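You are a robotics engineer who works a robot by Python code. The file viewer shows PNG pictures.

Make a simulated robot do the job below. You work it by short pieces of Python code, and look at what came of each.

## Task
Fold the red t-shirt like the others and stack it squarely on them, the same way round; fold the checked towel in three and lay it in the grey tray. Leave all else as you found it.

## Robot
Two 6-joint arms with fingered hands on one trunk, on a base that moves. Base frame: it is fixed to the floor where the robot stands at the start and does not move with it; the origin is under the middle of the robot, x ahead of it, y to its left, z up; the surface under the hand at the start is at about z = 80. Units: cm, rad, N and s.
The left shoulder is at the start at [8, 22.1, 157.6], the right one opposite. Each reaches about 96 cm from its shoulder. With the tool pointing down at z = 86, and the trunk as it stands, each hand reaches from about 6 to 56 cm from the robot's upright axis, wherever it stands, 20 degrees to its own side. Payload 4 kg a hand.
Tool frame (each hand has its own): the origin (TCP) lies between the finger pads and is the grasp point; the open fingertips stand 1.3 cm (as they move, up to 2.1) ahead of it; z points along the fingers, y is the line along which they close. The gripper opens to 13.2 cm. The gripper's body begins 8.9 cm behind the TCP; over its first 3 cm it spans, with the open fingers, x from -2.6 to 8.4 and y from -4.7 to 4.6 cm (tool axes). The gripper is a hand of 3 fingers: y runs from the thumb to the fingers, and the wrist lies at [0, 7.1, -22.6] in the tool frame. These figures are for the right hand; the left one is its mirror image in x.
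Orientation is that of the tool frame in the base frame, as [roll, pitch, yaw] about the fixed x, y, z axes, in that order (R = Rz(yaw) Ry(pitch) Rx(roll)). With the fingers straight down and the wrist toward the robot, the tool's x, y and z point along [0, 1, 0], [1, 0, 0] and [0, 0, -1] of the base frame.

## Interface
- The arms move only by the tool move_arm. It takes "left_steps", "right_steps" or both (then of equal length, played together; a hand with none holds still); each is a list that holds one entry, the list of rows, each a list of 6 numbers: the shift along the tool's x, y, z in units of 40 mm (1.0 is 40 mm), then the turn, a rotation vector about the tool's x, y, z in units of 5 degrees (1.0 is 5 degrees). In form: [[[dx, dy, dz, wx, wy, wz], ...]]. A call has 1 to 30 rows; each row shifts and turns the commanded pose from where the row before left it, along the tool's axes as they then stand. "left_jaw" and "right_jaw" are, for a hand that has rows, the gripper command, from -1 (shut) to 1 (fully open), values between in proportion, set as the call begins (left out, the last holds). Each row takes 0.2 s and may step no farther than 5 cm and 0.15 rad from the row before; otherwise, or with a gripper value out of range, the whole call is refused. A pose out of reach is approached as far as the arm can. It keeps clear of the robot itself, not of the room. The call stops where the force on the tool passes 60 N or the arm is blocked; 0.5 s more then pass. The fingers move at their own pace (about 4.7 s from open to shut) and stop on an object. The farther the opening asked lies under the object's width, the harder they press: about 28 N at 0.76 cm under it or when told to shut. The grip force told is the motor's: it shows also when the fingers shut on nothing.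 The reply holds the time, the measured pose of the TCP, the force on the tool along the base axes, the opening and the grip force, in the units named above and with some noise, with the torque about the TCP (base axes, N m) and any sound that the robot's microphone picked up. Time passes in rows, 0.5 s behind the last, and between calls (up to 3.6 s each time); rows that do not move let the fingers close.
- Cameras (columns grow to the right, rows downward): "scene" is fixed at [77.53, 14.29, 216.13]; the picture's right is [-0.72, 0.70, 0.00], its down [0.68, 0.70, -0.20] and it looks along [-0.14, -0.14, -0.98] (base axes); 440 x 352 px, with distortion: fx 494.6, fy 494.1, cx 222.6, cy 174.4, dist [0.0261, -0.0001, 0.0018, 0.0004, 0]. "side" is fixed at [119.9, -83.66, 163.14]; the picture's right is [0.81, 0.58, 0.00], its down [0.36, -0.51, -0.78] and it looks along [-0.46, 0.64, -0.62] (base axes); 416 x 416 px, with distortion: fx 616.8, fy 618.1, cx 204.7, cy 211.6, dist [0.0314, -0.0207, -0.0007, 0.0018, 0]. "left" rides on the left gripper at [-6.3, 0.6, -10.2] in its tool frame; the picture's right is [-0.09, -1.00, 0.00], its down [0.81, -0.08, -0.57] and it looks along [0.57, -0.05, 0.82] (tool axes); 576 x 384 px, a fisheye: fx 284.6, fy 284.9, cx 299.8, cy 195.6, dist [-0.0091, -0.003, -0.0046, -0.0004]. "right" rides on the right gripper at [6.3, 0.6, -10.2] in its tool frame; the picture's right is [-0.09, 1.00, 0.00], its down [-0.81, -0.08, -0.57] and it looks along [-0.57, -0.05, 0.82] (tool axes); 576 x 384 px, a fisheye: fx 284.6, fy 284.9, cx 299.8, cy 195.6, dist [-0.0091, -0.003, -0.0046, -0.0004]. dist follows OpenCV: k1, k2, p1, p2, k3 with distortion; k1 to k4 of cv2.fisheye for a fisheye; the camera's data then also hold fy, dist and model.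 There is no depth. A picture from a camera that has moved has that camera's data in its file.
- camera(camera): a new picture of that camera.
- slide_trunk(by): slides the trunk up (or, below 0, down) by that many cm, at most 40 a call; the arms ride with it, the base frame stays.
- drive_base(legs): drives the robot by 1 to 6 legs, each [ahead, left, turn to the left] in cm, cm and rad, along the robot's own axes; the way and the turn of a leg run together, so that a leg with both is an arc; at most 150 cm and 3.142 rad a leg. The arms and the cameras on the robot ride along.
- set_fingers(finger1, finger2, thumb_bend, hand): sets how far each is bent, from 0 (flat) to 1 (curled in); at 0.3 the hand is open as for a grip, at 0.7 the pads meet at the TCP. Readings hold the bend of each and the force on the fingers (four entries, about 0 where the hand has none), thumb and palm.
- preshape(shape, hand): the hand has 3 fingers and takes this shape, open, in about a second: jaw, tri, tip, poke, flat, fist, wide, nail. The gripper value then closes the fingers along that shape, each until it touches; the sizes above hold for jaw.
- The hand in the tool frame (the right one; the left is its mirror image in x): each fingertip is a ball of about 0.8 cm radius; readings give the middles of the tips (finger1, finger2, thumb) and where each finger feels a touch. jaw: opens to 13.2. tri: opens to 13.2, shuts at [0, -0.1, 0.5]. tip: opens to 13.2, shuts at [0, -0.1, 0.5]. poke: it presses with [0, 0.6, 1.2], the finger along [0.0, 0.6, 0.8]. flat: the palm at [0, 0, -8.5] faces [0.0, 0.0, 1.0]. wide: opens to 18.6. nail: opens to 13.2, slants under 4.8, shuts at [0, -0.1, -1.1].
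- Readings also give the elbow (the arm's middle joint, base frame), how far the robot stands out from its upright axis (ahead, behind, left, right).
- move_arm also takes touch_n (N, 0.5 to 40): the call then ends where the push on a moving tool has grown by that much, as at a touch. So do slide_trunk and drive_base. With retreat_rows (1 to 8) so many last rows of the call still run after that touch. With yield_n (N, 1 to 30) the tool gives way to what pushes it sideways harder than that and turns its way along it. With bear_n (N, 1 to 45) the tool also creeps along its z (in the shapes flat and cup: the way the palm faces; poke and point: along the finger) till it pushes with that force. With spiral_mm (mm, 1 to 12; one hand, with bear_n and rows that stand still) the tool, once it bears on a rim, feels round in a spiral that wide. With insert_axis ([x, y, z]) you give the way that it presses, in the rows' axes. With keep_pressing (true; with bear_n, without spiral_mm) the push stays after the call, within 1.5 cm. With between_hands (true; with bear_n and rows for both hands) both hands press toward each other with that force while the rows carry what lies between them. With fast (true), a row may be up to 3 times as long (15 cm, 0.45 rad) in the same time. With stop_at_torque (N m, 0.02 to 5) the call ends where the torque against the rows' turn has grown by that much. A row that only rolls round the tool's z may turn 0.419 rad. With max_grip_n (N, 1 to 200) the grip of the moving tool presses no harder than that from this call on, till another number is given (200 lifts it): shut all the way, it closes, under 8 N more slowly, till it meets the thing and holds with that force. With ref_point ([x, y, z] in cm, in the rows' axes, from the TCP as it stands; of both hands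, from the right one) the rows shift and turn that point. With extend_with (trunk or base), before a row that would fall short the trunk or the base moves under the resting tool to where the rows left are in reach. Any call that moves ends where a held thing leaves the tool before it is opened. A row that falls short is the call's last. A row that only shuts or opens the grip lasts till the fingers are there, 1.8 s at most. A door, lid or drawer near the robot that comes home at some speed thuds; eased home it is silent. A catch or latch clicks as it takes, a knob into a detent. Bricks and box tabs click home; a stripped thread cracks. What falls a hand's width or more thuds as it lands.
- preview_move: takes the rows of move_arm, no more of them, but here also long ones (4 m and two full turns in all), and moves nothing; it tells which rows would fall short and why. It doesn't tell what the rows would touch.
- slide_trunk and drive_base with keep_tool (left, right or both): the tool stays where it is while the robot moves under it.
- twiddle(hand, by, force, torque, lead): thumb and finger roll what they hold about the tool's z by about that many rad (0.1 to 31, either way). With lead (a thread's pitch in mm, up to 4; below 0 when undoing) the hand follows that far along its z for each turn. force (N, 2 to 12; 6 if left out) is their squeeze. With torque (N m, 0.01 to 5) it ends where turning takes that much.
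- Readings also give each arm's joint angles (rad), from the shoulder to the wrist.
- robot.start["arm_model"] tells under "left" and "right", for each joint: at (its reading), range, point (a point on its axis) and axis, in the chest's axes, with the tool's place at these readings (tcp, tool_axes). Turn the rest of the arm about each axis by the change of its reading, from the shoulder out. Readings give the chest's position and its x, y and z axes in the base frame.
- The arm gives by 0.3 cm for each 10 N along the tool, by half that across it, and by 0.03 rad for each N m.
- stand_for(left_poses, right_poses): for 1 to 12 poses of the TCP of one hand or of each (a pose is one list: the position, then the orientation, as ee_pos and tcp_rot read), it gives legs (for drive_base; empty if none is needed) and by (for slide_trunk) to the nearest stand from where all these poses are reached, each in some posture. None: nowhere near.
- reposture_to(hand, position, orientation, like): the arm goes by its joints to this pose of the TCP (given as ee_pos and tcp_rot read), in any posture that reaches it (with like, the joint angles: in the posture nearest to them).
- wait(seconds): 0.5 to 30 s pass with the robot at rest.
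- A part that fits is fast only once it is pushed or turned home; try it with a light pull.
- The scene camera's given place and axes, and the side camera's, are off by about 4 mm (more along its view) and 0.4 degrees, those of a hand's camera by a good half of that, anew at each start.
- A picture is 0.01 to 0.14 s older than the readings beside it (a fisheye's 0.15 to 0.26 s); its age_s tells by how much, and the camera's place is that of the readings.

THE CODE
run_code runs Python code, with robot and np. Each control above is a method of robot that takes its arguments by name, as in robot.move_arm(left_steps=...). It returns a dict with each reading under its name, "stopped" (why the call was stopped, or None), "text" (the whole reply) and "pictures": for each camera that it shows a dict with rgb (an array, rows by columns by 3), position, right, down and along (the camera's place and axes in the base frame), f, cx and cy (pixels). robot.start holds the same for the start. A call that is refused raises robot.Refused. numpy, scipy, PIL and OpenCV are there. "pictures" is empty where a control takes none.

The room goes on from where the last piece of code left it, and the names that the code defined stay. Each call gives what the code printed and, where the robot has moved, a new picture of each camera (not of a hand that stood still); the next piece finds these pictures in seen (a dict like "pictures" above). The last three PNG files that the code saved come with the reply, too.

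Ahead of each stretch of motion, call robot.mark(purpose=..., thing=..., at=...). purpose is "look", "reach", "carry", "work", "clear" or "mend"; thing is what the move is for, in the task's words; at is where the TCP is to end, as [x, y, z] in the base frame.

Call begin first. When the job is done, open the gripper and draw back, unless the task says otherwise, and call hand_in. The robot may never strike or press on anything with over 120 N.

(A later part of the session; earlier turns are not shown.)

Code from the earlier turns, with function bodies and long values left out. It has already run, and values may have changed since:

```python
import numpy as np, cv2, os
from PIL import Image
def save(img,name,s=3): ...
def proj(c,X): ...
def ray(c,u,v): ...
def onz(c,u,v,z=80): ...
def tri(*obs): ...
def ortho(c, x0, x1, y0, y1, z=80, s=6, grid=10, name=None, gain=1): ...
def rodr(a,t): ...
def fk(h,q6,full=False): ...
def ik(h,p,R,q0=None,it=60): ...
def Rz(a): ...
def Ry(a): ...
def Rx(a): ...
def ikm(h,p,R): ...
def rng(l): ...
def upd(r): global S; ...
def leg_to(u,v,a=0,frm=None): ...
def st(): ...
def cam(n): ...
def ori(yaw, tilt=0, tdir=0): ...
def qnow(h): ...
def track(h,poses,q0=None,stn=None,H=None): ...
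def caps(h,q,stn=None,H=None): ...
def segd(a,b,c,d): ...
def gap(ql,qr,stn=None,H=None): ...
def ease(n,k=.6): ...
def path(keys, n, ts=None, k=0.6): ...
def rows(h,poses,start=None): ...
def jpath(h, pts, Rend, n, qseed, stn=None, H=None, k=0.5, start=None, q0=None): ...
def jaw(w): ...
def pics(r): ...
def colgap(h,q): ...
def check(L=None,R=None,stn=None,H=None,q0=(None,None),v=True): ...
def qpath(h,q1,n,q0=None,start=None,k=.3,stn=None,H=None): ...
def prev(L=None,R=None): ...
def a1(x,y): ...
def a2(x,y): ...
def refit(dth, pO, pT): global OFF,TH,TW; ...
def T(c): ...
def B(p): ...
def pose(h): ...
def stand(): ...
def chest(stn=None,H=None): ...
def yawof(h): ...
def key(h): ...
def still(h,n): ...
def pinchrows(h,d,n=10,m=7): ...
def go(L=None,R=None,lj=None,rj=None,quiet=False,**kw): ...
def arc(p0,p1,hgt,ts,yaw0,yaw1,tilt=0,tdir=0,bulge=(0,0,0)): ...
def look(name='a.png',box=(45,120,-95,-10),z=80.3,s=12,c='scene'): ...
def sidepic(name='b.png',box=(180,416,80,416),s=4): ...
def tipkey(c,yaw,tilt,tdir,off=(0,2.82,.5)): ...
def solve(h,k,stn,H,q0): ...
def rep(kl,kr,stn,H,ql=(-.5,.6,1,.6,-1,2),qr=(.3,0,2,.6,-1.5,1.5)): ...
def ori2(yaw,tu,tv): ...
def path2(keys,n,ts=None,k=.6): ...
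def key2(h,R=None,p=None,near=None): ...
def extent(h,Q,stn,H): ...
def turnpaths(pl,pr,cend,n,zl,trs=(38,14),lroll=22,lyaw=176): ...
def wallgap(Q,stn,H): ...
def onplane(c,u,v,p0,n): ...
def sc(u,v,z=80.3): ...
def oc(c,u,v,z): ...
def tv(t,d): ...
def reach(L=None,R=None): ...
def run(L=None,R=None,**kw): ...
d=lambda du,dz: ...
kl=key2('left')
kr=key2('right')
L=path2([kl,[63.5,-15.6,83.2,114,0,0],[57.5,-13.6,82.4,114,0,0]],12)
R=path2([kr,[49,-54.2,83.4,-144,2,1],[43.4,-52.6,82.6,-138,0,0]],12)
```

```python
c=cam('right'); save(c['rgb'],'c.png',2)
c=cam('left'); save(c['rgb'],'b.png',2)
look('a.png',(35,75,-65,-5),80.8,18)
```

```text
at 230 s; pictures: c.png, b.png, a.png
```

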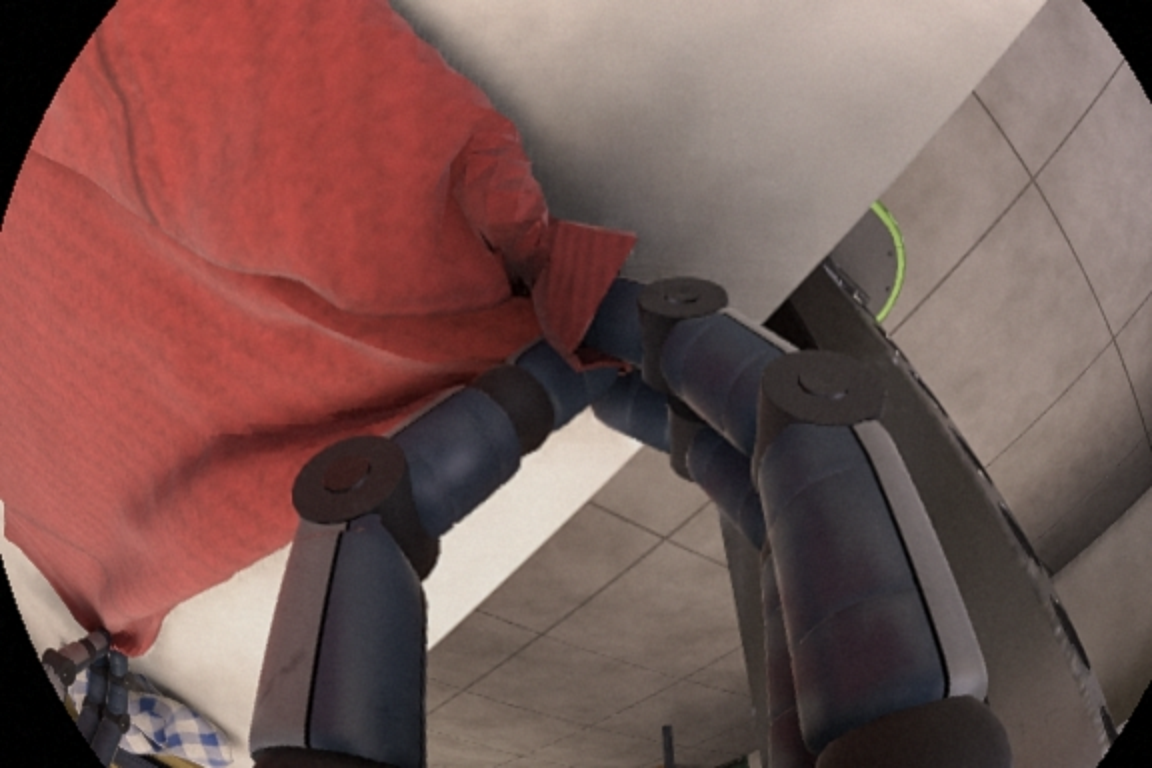

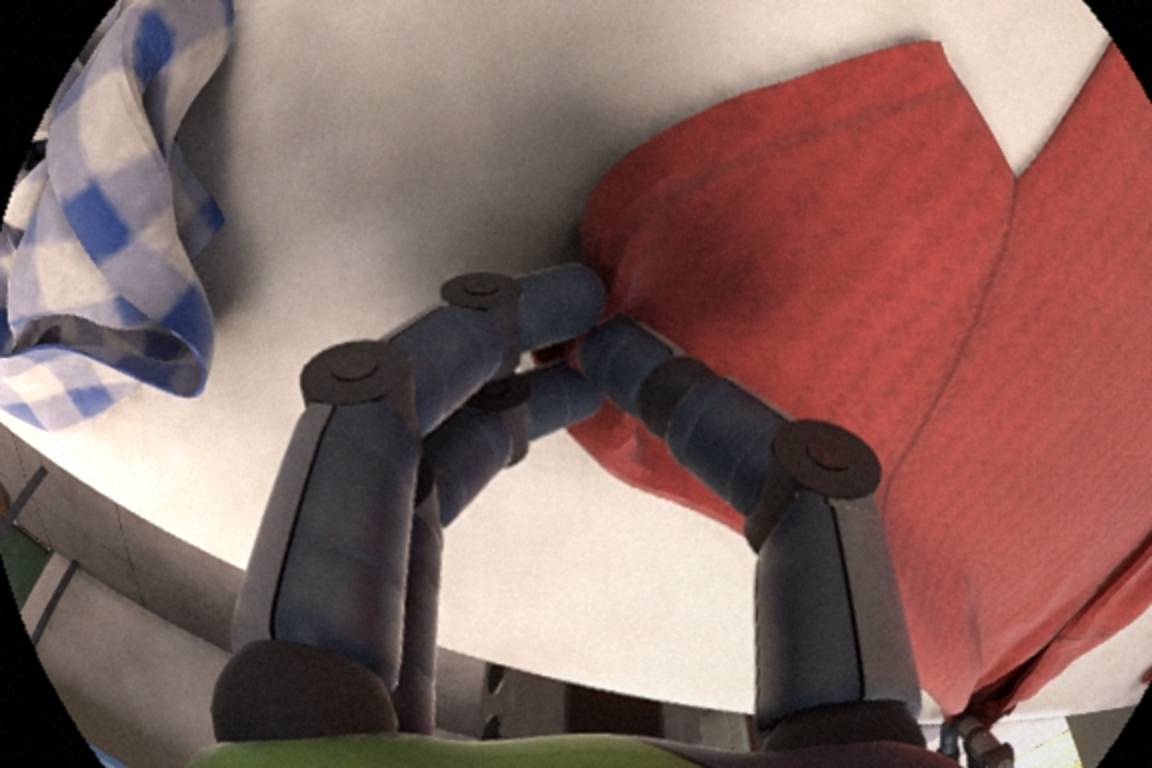

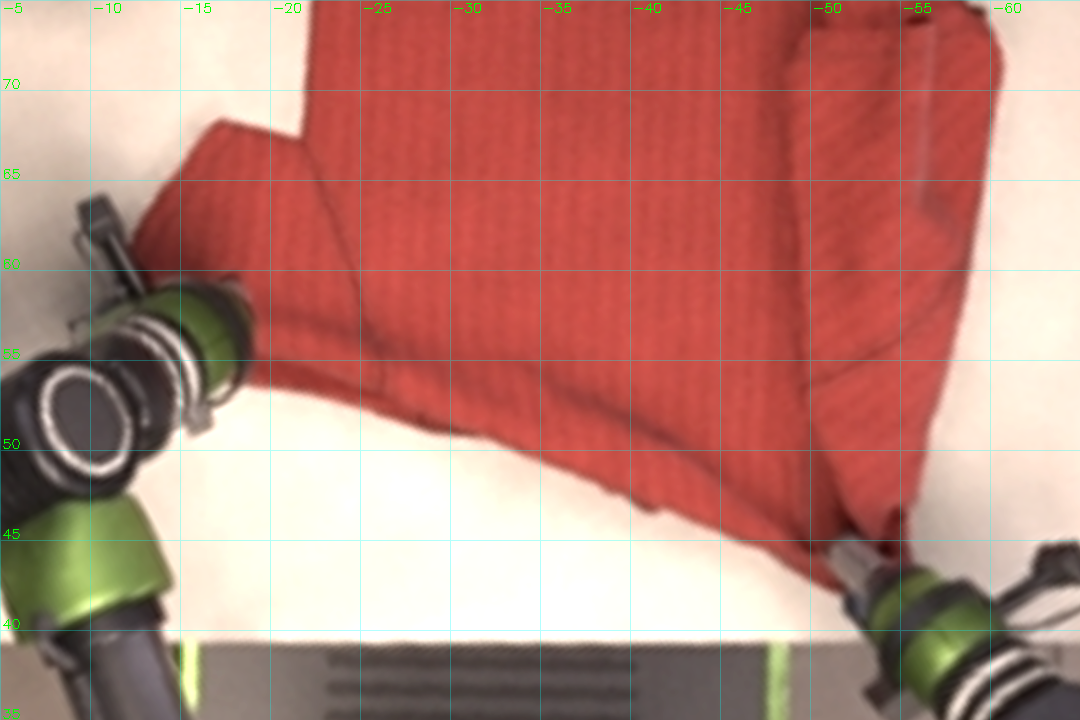

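```python
sidepic('b.png',(290,416,60,416),4)
look('a.png',(60,120,-80,-40),81,20,c='side')
look('c.png',(60,120,-80,-40),81,20,c='scene')
```

```text
at 230 s; pictures: b.png, a.png, c.png
```

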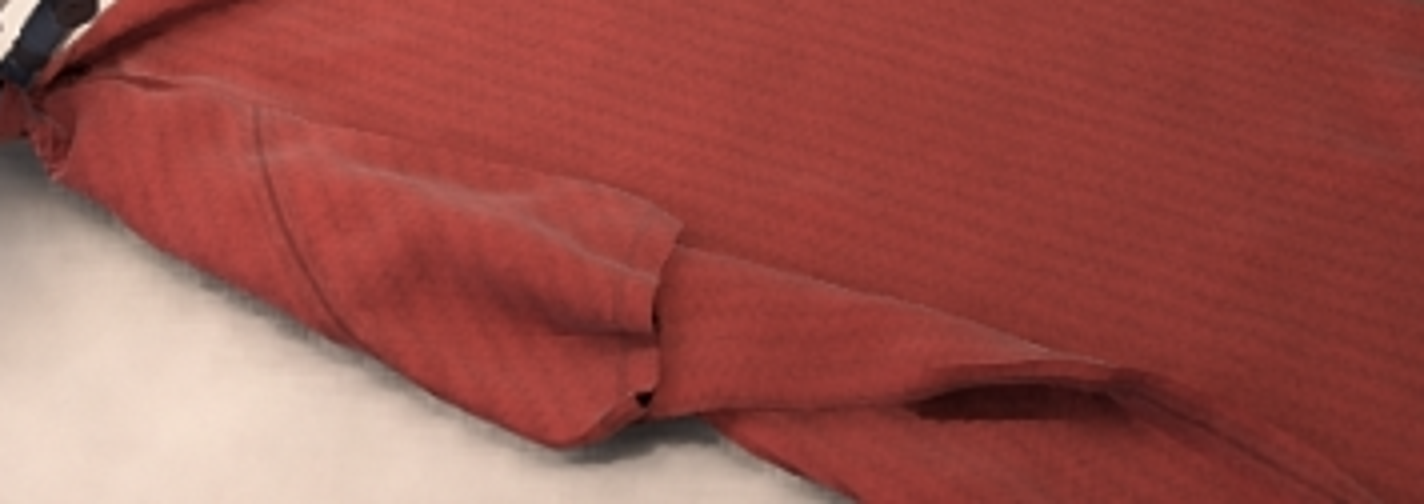

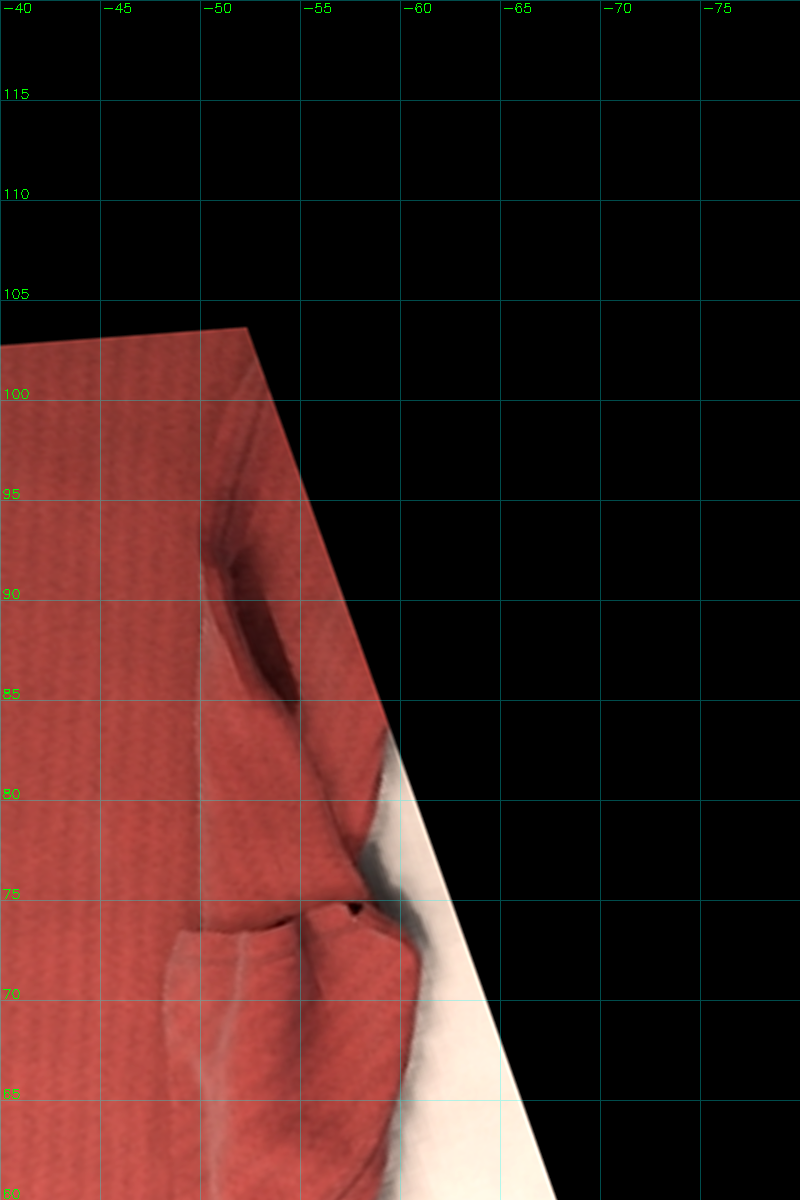

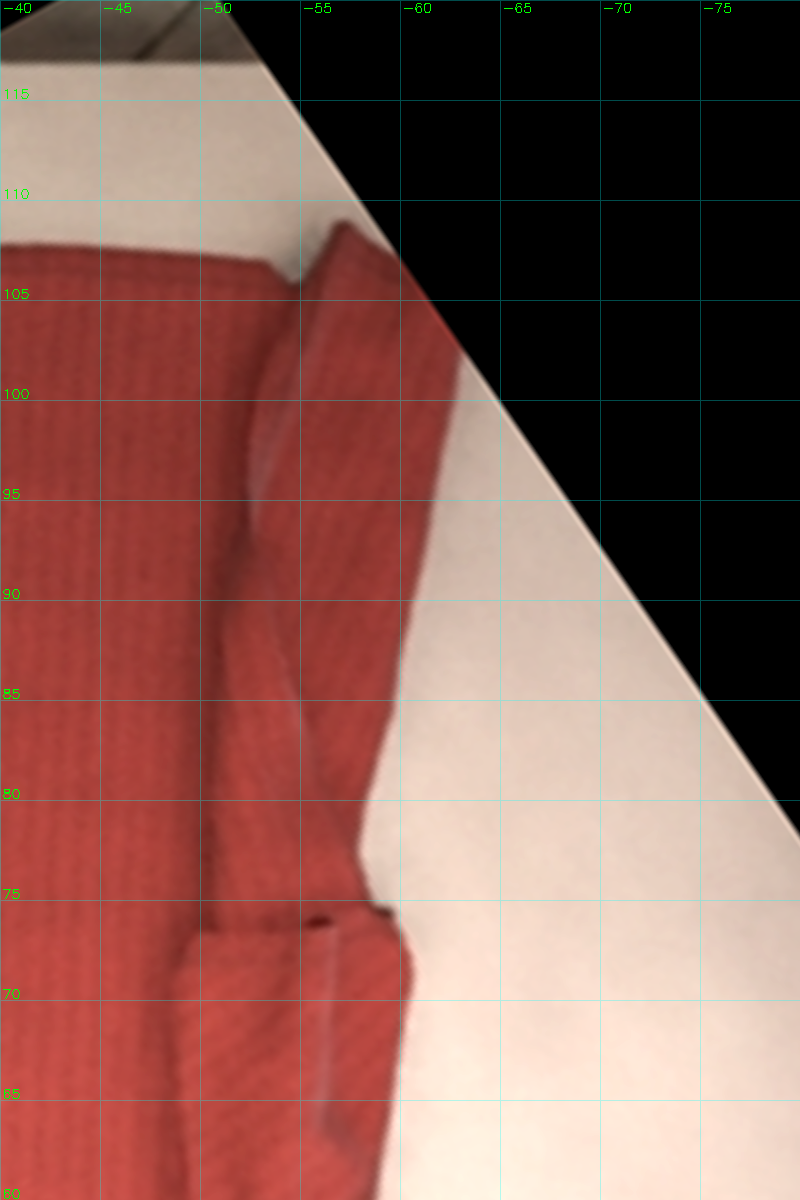

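```python
kl=key2('left'); kr=key2('right')
L=path2([kl,[59,-13.8,87.5,114,0,0],[63.5,-15.0,86.5,114,0,0],[67,-16.2,82.4,114,0,0]],12,ts=[0,.35,.65,1])
R=path2([kr,[44.5,-52.9,87.8,-138,0,0],[49,-54,86.8,-138,0,0],[52.6,-55,82.9,-138,0,0]],12,ts=[0,.35,.65,1])
robot.mark(purpose='mend',thing='red t-shirt',at=B([67,-16.2,82.4]))
run(L,R)
look('a.png',(35,80,-65,-5),80.8,16)
sidepic('b.png',(130,380,0,330),4)
```

```text
left err 0.02 margin [1.47 1.07 0.95 2.1  0.6  1.49] maxdq 0.08 elbow z 120 qend [ 0.25  0.19  0.99  0.76 -1.17  1.43] step 2.0 0.001
right err 0.02 margin [1.42 0.61 0.74 2.3  1.29 0.37] maxdq 0.08 elbow z 121 qend [-0.18 -0.31  1.53  0.56 -0.68  2.25] step 2.1 0.001
gap 27.9
column [np.float64(11.8), np.float64(7.0)]
t 233.3 stopped None stand [ 16.926 -41.635   0.006] H 157.56
left [ 66.98 -16.21  82.45] y [-0.41  0.91  0.  ] z [ 0.  0. -1.] F [-0.6 -0.3  0.7] w 0.0 g 27.6 q [ 0.25  0.17  1.02  0.75 -1.18  1.44]
right [ 52.52 -55.02  82.9 ] y [-0.75 -0.66  0.  ] z [-0.   -0.01 -1.  ] F [-0.3  0.1  3.3] w 0.0 g 28.0 q [-0.19 -0.32  1.54  0.55 -0.67  2.27]
at 233 s; pictures: scene, right, left, side, a.png, b.png
```

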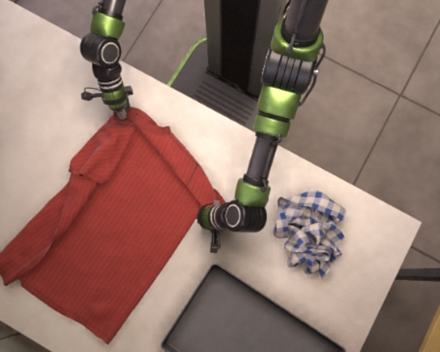

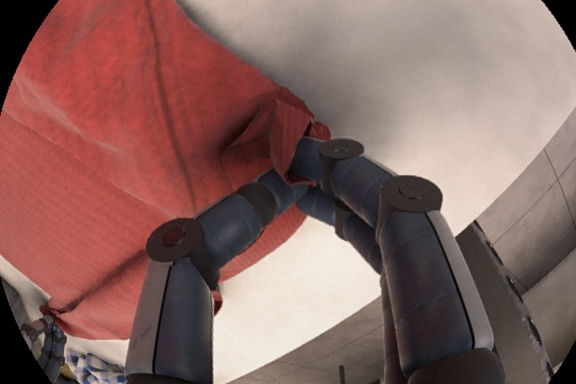

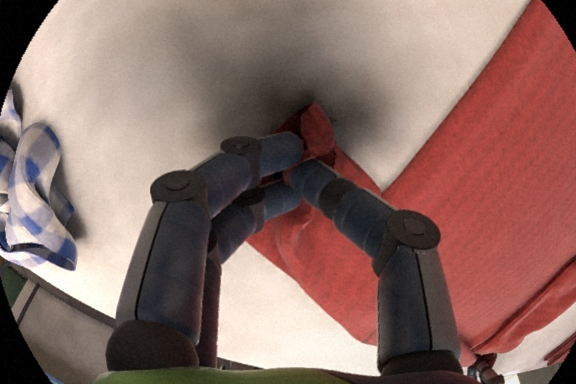

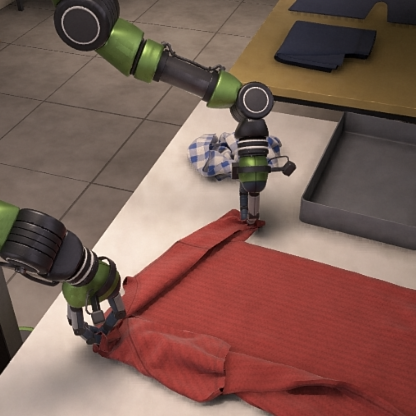

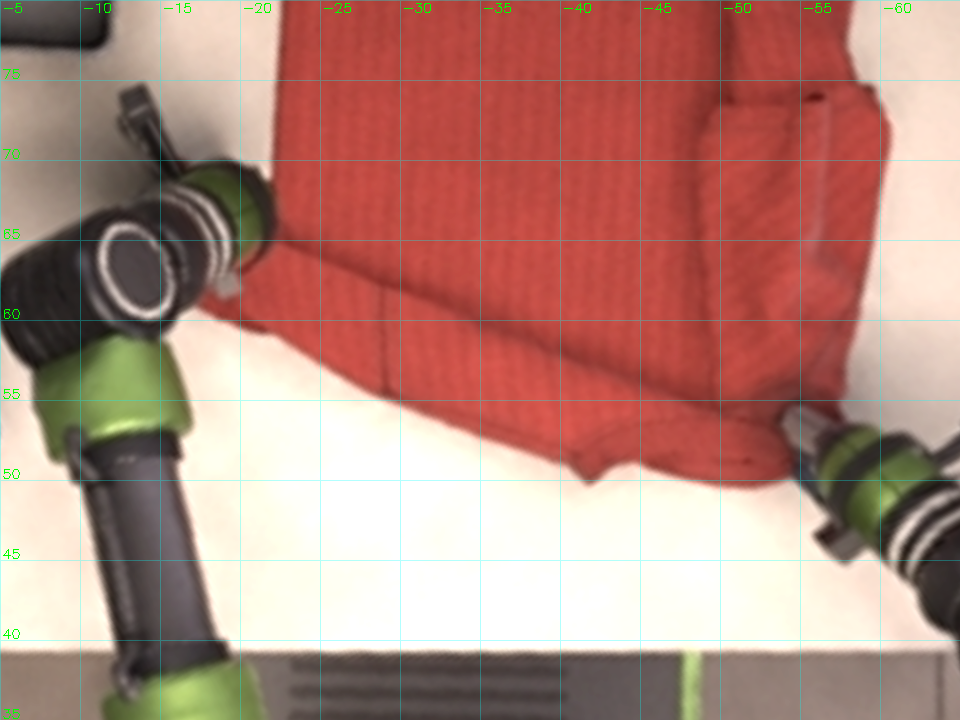

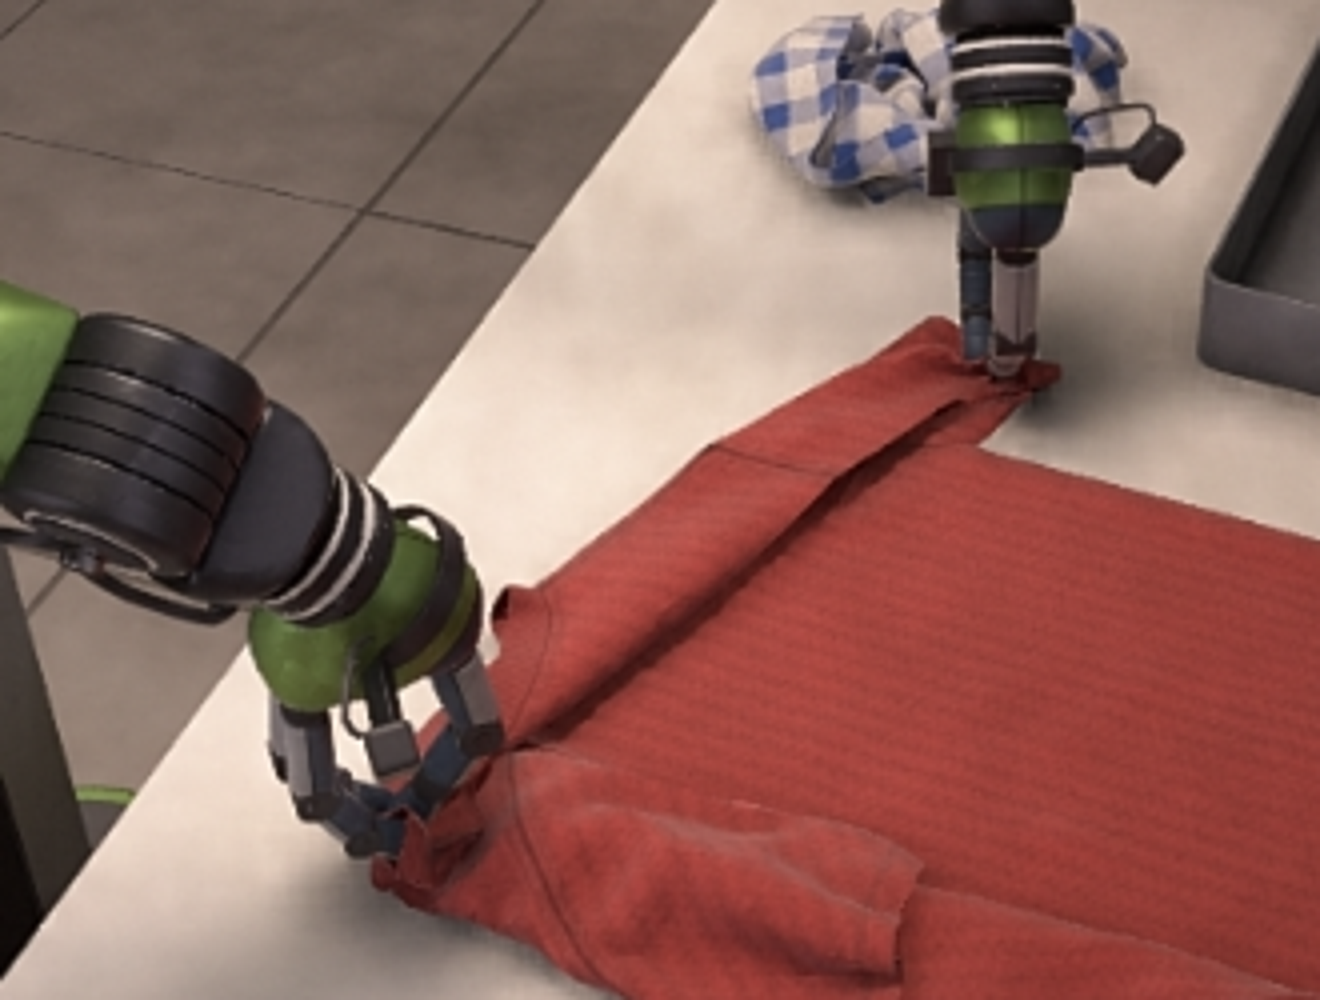

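```python
cs=cam('scene'); cd=cam('side'); cr=cam('right'); cl=cam('left')
def crop(c,x0,x1,y0,y1,s,name):
    im=c['rgb'][y0:y1,x0:x1]
    im=cv2.resize(im,None,fx=s,fy=s,interpolation=cv2.INTER_CUBIC).copy()
    for x in range((x0//10+1)*10,x1,10):
        X=int((x-x0+.5)*s); cv2.line(im,(X,0),(X,8),(0,255,255),1); cv2.putText(im,str(x),(X-12,20),0,.4,(0,120,255),1)
    for y in range((y0//10+1)*10,y1,10):
        Y=int((y-y0+.5)*s); cv2.line(im,(0,Y),(8,Y),(0,255,255),1); cv2.putText(im,str(y),(10,Y+4),0,.4,(0,120,255),1)
    Image.fromarray(im).save(name)
import cv2
from PIL import Image
crop(cs,110,230,95,215,8,'a.png'); crop(cd,90,200,230,340,9,'b.png'); crop(cr,150,330,210,370,6,'c.png')
```

```text
at 233 s; pictures: a.png, b.png, c.png
```

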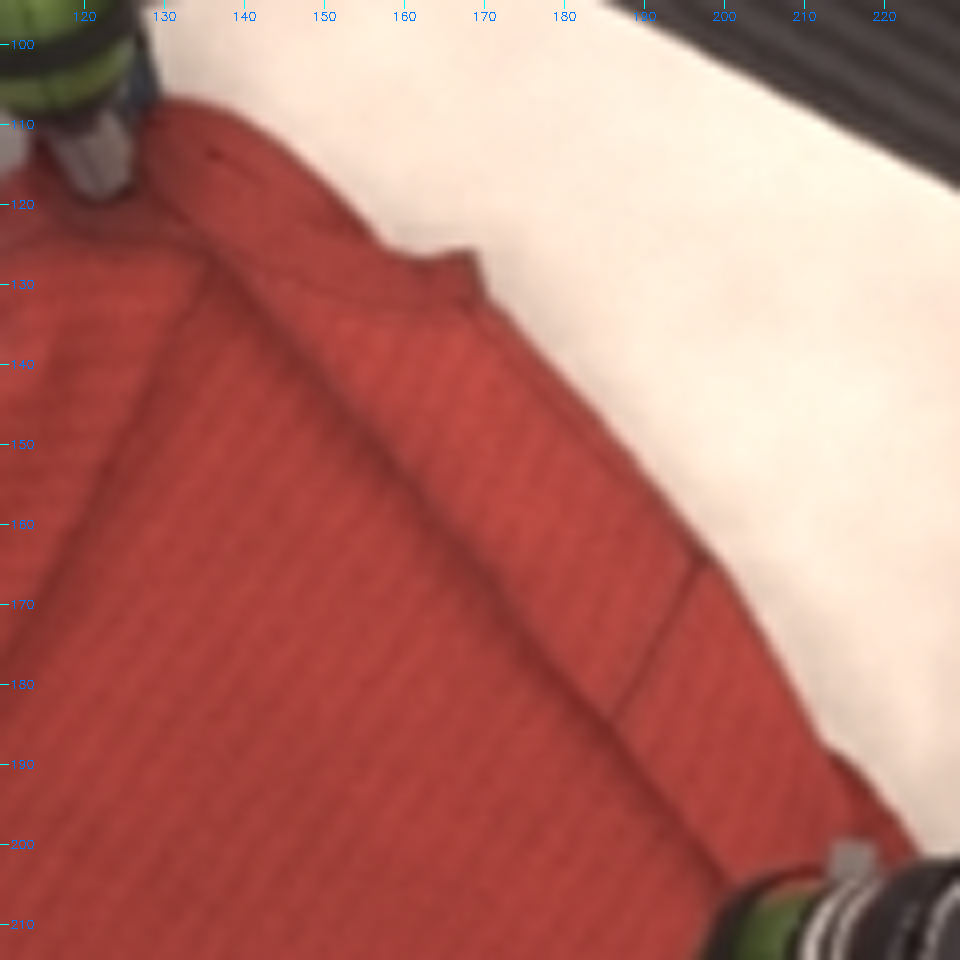

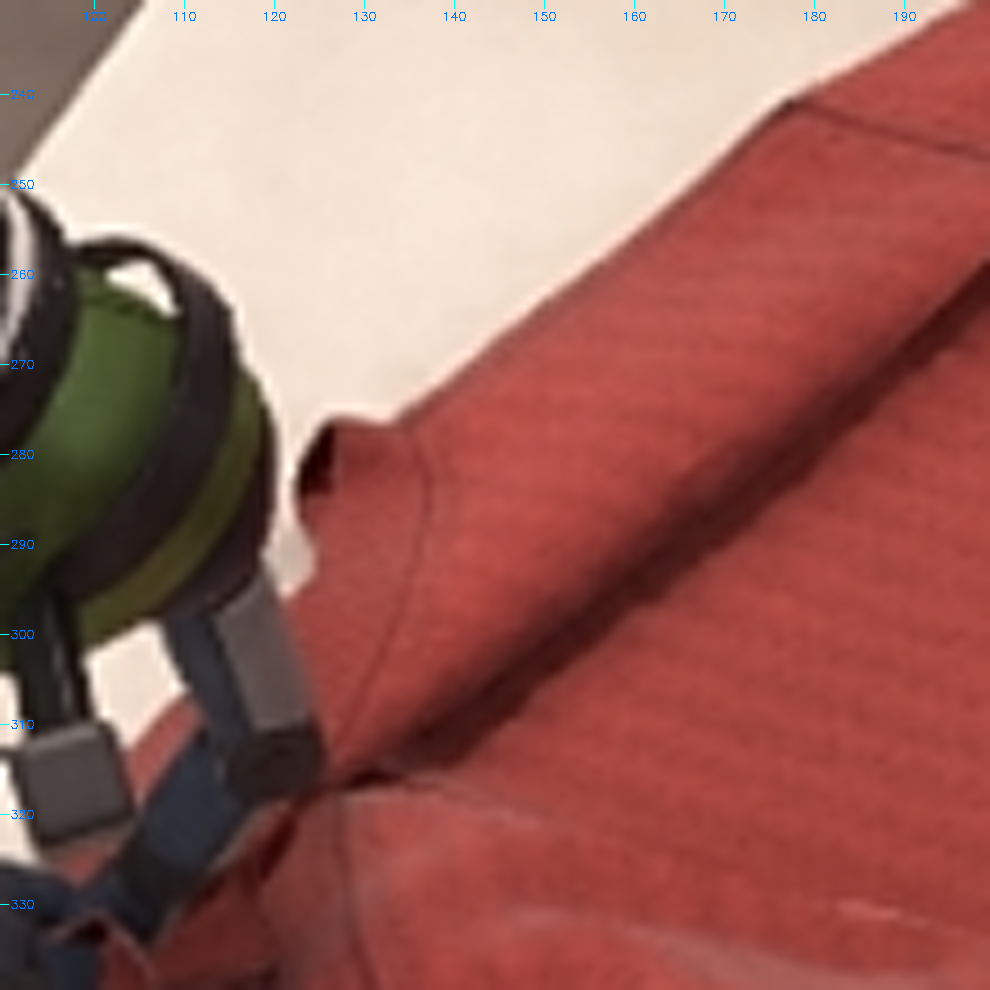

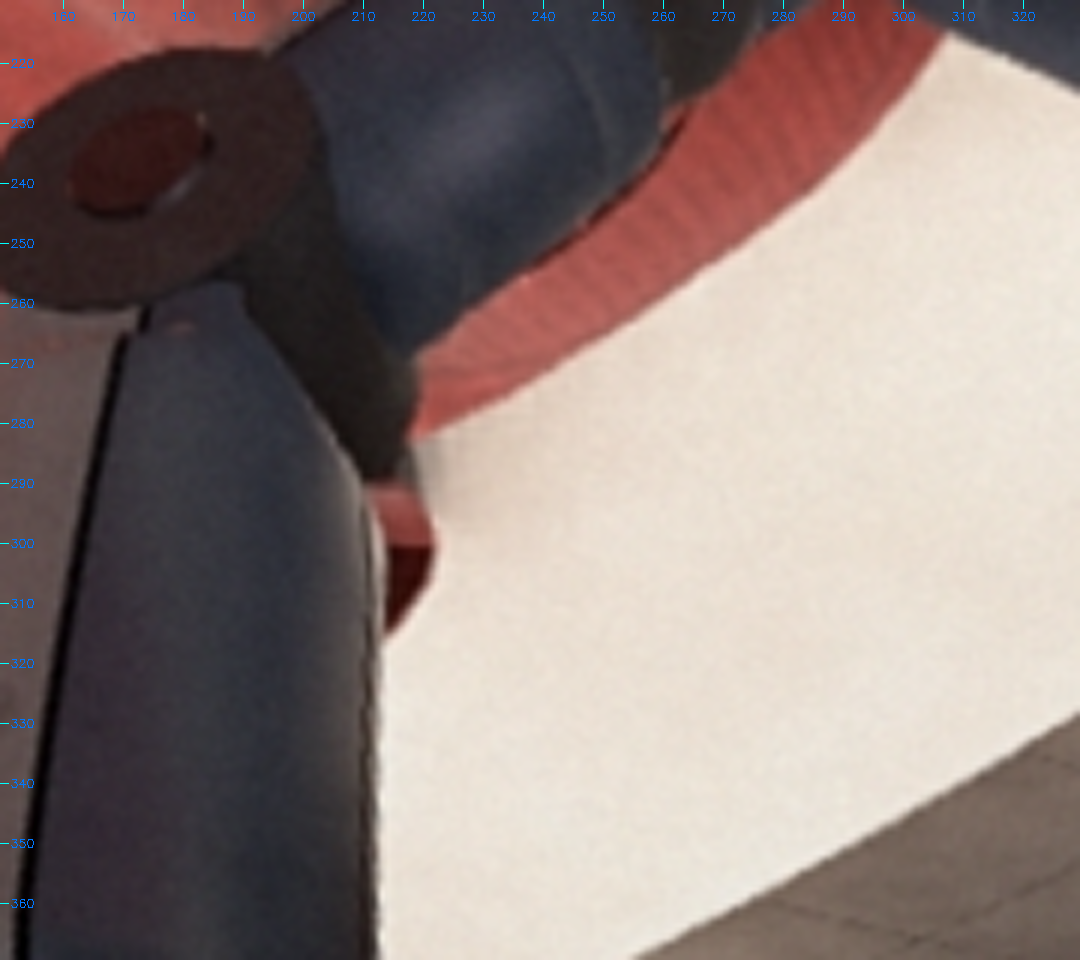

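```python
print('tip',tri((cs,168.5,126),(cr,222,300)), tri((cs,168.5,126),(cd,123,283)))
print('neck seam',tri((cs,169.5,133),(cd,134.5,276.5)))
print('shoulder',tri((cs,197.5,164),(cd,177.5,240.8)))
print('seam at fold',tri((cs,185.5,184.5),(cd,213,250)))
```

```text
tip (array([ 50.02, -41.74,  80.98]), array([0.23, 0.23])) (array([ 49.97, -41.71,  81.07]), array([0.17, 0.17]))
neck seam (array([ 51.75, -40.21,  81.93]), array([0.13, 0.13]))
shoulder (array([ 55.83, -28.76,  82.52]), array([0.22, 0.22]))
seam at fold (array([ 62.82, -28.71,  82.23]), array([0.64, 0.64]))
at 233 s; pictures: none, as the robot has not moved
```

```python
kl=key2('left')
yaw=158; y=np.array([np.cos(np.radians(yaw)),np.sin(np.radians(yaw))])
th=np.array([52.0,-41.8]); c=th+2.9*y; print(c)
L=still('left',4)+path2([kl,[66.5,-17,86.5,116,0,0],[58,-29,89,137,0,0],[c[0],c[1]+.5,86.5,156,0,0],[c[0],c[1],83.6,yaw,0,0]],16)
robot.mark(purpose='reach',thing='red t-shirt',at=B([c[0],c[1],83.6]))
run(L,None,lj=jaw(4))
cl=cam('left'); save(cl['rgb'],'c.png',2)
sidepic('b.png',(130,380,0,330),4)
```

```text
[ 49.31116682 -40.71364088]
left err 4.9 margin [1.34 0.83 0.87 2.11 0.76 0.  ] maxdq 0.29 elbow z 120 qend [-0.53 -0.28  1.5   0.27 -0.5   3.  ] step 3.6 0.085
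gap 8.8
column [np.float64(8.3)]
Traceback (most recent call last):
  File "code86", line 6, in <module>
    run(L,None,lj=jaw(4))
    ~~~^^^^^^^^^^^^^^^^^^
  File "code69", line 9, in run
    check(L,R); reach(L,R); return go(L,R,**kw)
                ~~~~~^^^^^
  File "code69", line 7, in reach
    if 'every row is in reach' not in t: raise Exception(t[:900])
                                         ^^^^^^^^^^^^^^^^^^^^^^^^
Exception: left hand would fall short: row 15, 16, 17, 18, 19 (row 15: joint 6 at its end (1 is at the shoulder); short by 1.0 cm and 0.017 rad; another posture of the arm reaches the last pose; with extend_with the robot looks for a place from which the rows are in reach)
left fingertips at the last pose, as now bent (base frame): [[58.0, -22.8, 83.1], [58.0, -25.2, 83.1], [59.0, -24.1, 83.2]]
at 233 s; pictures: scene, side
```

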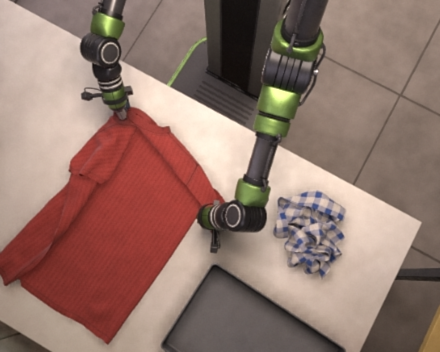

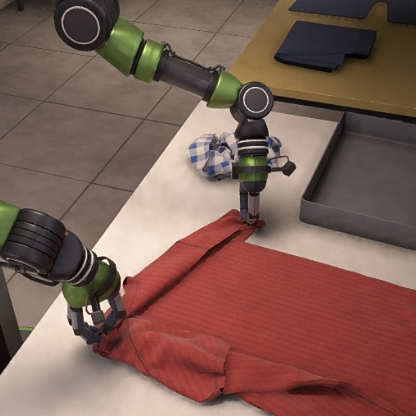

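```python
kl=key2('left'); kr=key2('right')
for yaw in (120,128,135):
    y=np.array([np.cos(np.radians(yaw)),np.sin(np.radians(yaw))])
    th=np.array([51.9,-42.6]); c=th+2.9*y; print(yaw,c)
    L=path2([kl,[66.5,-17,86.5,114,0,0],[58,-29,89,(114+yaw)/2,0,0],[c[0],c[1]+.5,86.5,yaw,0,0],[c[0],c[1],82,yaw,0,0]],16)
    L+=path2([[c[0],c[1],82,yaw,0,0],[40.5,-37.8,82.5,yaw-12,0,0]],10)
    R=still('right',16)+path2([kr,[41.8,-52.4,82.6,-134,0,0]],10)
    check(L,R)
```

```text
120 [ 50.45       -40.08852633]
left err 0.02 margin [1.18 0.72 0.91 2.12 0.73 0.6 ] maxdq 0.13 elbow z 120 qend [-0.69 -0.43  1.6   0.61 -0.65  2.17] step 3.8 0.028
right err 0.02 margin [1.38 0.63 0.91 2.32 1.33 0.49] maxdq 0.04 elbow z 121 qend [-0.48 -0.52  1.65  0.43 -0.5   2.51] step 1.5 0.01
gap 5.5
column [np.float64(8.8), np.float64(7.2)]
128 [ 50.11458172 -40.31476881]
left err 0.02 margin [1.13 0.71 0.89 2.12 0.73 0.35] maxdq 0.18 elbow z 120 qend [-0.74 -0.44  1.6   0.47 -0.55  2.43] step 3.8 0.036
right err 0.02 margin [1.38 0.63 0.91 2.32 1.33 0.49] maxdq 0.04 elbow z 121 qend [-0.48 -0.52  1.65  0.43 -0.5   2.51] step 1.5 0.01
gap 5.5
column [np.float64(8.7), np.float64(7.2)]
135 [ 49.84939033 -40.54939033]
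left err 0.02 margin [1.08 0.71 0.88 2.12 0.73 0.08] maxdq 0.23 elbow z 120 qend [-0.79 -0.45  1.61  0.29 -0.49  2.72] step 3.8 0.053
right err 0.02 margin [1.38 0.63 0.91 2.32 1.33 0.49] maxdq 0.04 elbow z 121 qend [-0.48 -0.52  1.65  0.43 -0.5   2.51] step 1.5 0.01
gap 5.4
column [np.float64(8.5), np.float64(7.2)]
at 233 s; pictures: none, as the robot has not moved
```

```python
yaw=126; y=np.array([np.cos(np.radians(yaw)),np.sin(np.radians(yaw))])
th=np.array([51.9,-42.6]); c=th+2.9*y
L=still('left',4)+path2([kl,[66.5,-17,86.5,114,0,0],[58,-29,89,120,0,0],[c[0],c[1]+.5,86.5,yaw,0,0],[c[0],c[1],83.6,yaw,0,0]],16)
robot.mark(purpose='reach',thing='red t-shirt',at=B([c[0],c[1],83.6]))
run(L,None,lj=jaw(4))
cl=cam('left'); save(cl['rgb'],'c.png',2)
sidepic('b.png',(130,380,0,330),4)
```

```text
left err 0.01 margin [1.27 0.86 0.89 2.11 0.73 0.41] maxdq 0.15 elbow z 120 qend [-0.6  -0.24  1.5   0.38 -0.62  2.56] step 3.5 0.029
gap 5.7
column [np.float64(8.6)]
t 238.5 stopped None stand [ 16.926 -41.635   0.006] H 157.56
left [ 50.14 -40.27  83.71] y [-0.59  0.81  0.  ] z [-0. -0. -1.] F [-0.2 -0.6  0.2] w 4.04 g 0.1 q [-0.61 -0.25  1.52  0.37 -0.62  2.58]
right [ 52.55 -55.02  82.93] y [-0.75 -0.66  0.  ] z [-0.   -0.01 -1.  ] F [-0.5  0.1  2.4] w 0.0 g 28.2 q [-0.19 -0.32  1.54  0.55 -0.67  2.27]
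at 238 s; pictures: scene, left, side, c.png, b.png
```

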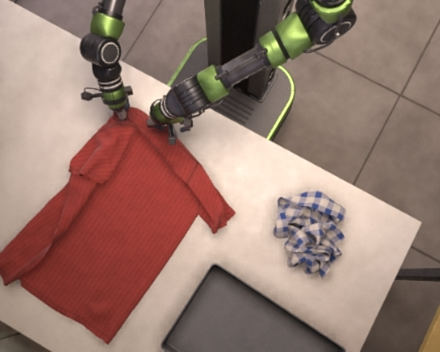

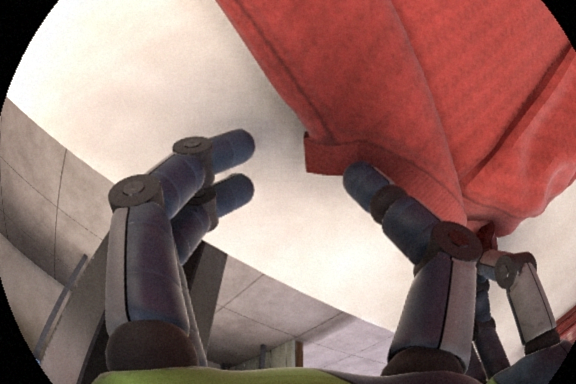

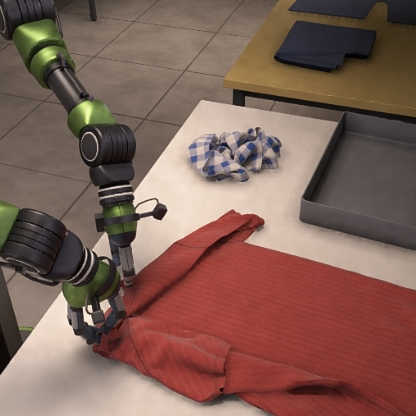

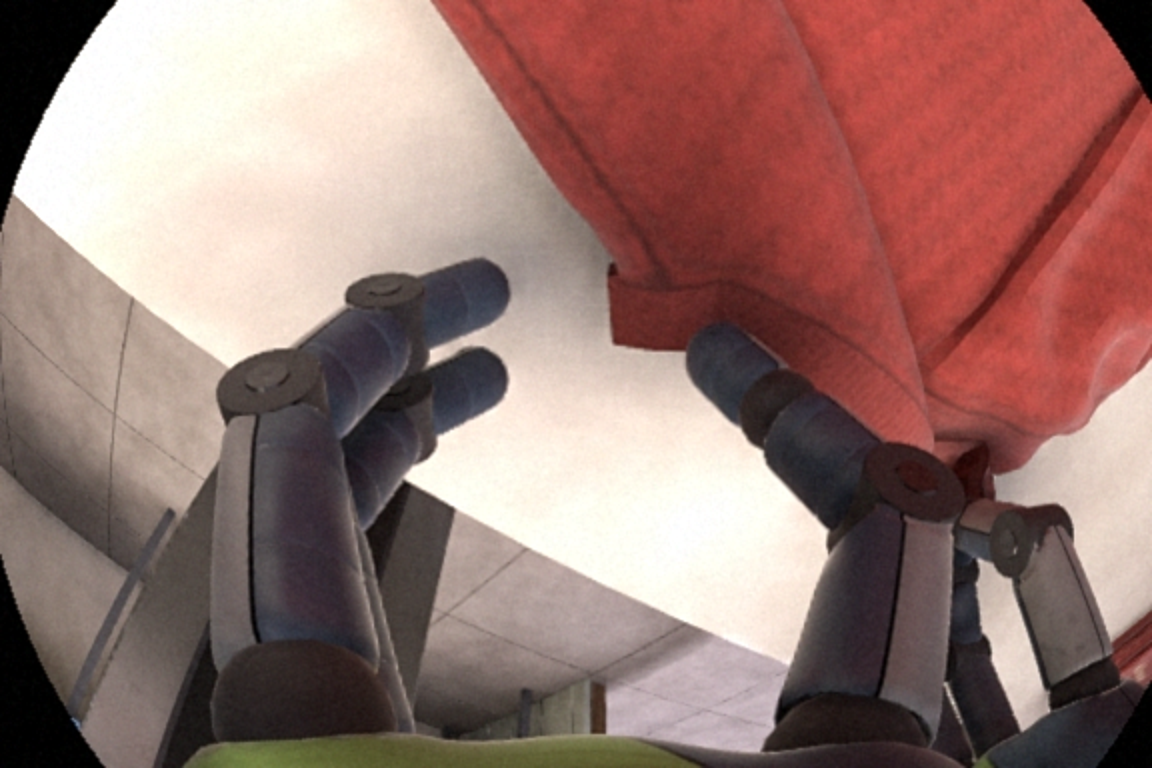

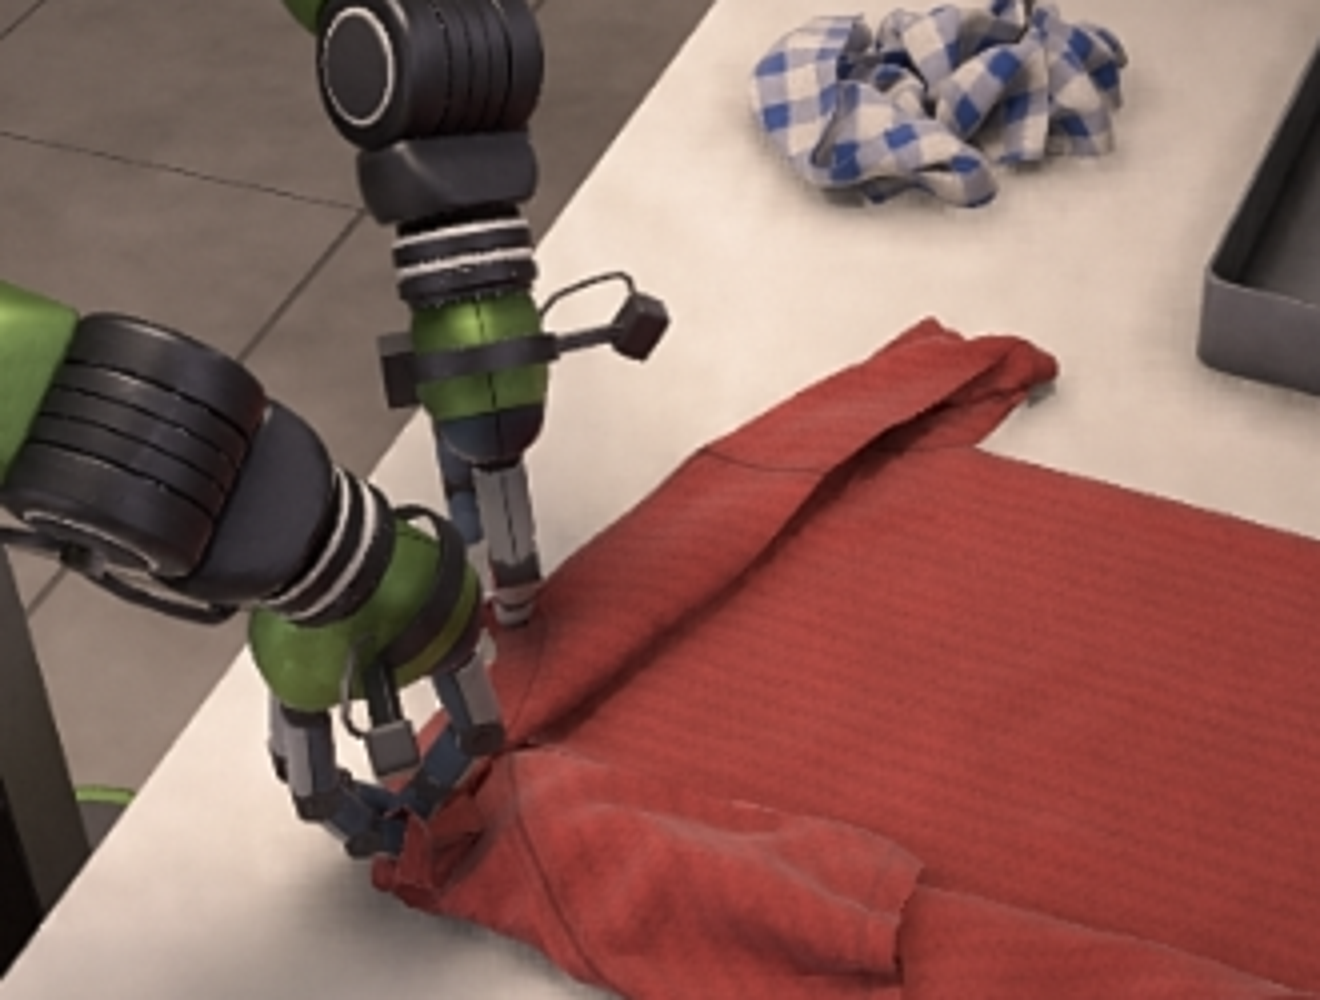

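```python
def digits(h,w=4.0,p=None,R=None):
    if p is None: p,R=pose(h)
    a=w/2+.85
    return [p+R@np.array(o) for o in ((1.2,a,.5),(-1.2,a,.5),(0,-a,.4))]
def showland(h,c,w=4.0,z=80.5,p=None,R=None,name='c.png',s=2):
    im=cv2.resize(c['rgb'],None,fx=s,fy=s,interpolation=cv2.INTER_CUBIC).copy()
    for q in digits(h,w,p,R):
        for a in np.linspace(0,2*np.pi,24):
            x=np.ravel(proj(c,np.array([q[0]+.8*np.cos(a),q[1]+.8*np.sin(a),z])))
            cv2.circle(im,(int((x[0]+.5)*s),int((x[1]+.5)*s)),1,(0,255,0),-1)
    Image.fromarray(im).save(name)
showland('left',cl,4,81.2)
ortho(cl,42,62,-52,-30,81.2,40,5,'a.png')
```

```text
at 238 s; pictures: c.png, a.png
```

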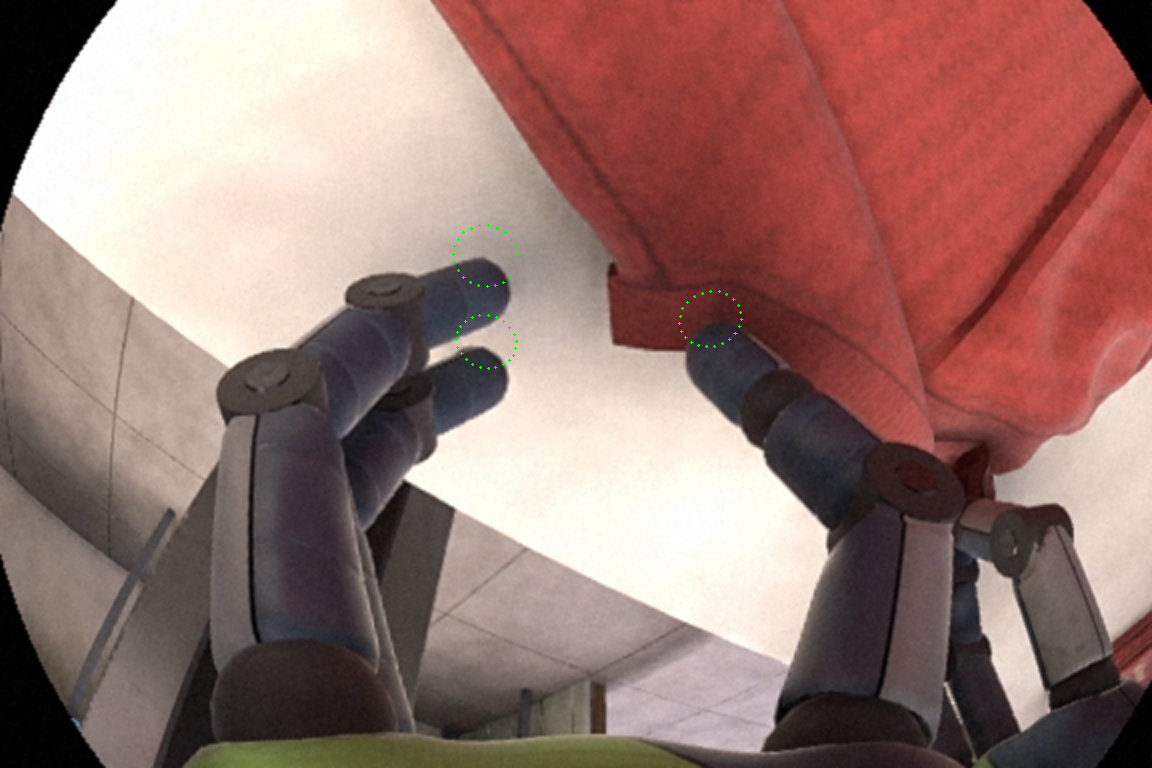

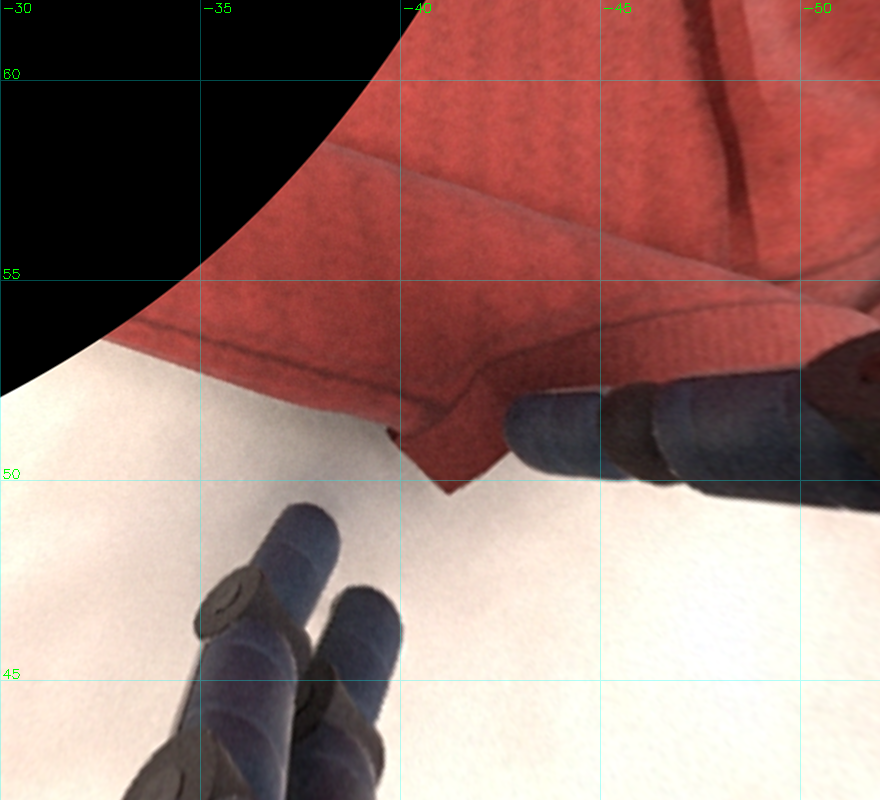

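```python
p,R_=pose('left')
tgt=np.array([p[0]+.25,p[1]+.35,82.1])
robot.mark(purpose='reach',thing='red t-shirt',at=B([tgt[0],tgt[1],81.6]))
go([(p+(tgt-p)*f,R_) for f in (.4,.8,1)],None,quiet=True)
go(still('left',3),None,bear_n=6)
go(pinchrows('left',-0.8),None,lj=-1,bear_n=6)
cl=cam('left'); save(cl['rgb'],'c.png',2)
```

```text
t 240.4 stopped None stand [ 16.926 -41.635   0.006] H 157.56
left [ 50.45 -39.96  81.73] y [-0.59  0.81 -0.01] z [ 0. -0. -1.] F [ 0.1 -1.5  4.9] w 3.99 g 0.1 q [-0.59 -0.23  1.43  0.42 -0.57  2.51]
right [ 52.53 -55.02  82.94] y [-0.75 -0.66  0.  ] z [ 0. -0. -1.] F [-0.6  0.4  2.6] w 0.0 g 27.4 q [-0.19 -0.32  1.54  0.55 -0.67  2.27]
t 242.8 stopped None stand [ 16.926 -41.635   0.006] H 157.55
left [ 50.93 -40.66  81.64] y [-0.59  0.81 -0.01] z [ 0. -0. -1.] F [ 0.5 -1.4  4. ] w 0.0 g 27.9 q [-0.6  -0.21  1.41  0.41 -0.56  2.52]
right [ 52.55 -55.02  82.93] y [-0.75 -0.66  0.  ] z [ 0. -0. -1.] F [-0.3  0.5  2.5] w 0.0 g 28.4 q [-0.19 -0.32  1.54  0.55 -0.67  2.27]
at 243 s; pictures: scene, left, side, c.png
```

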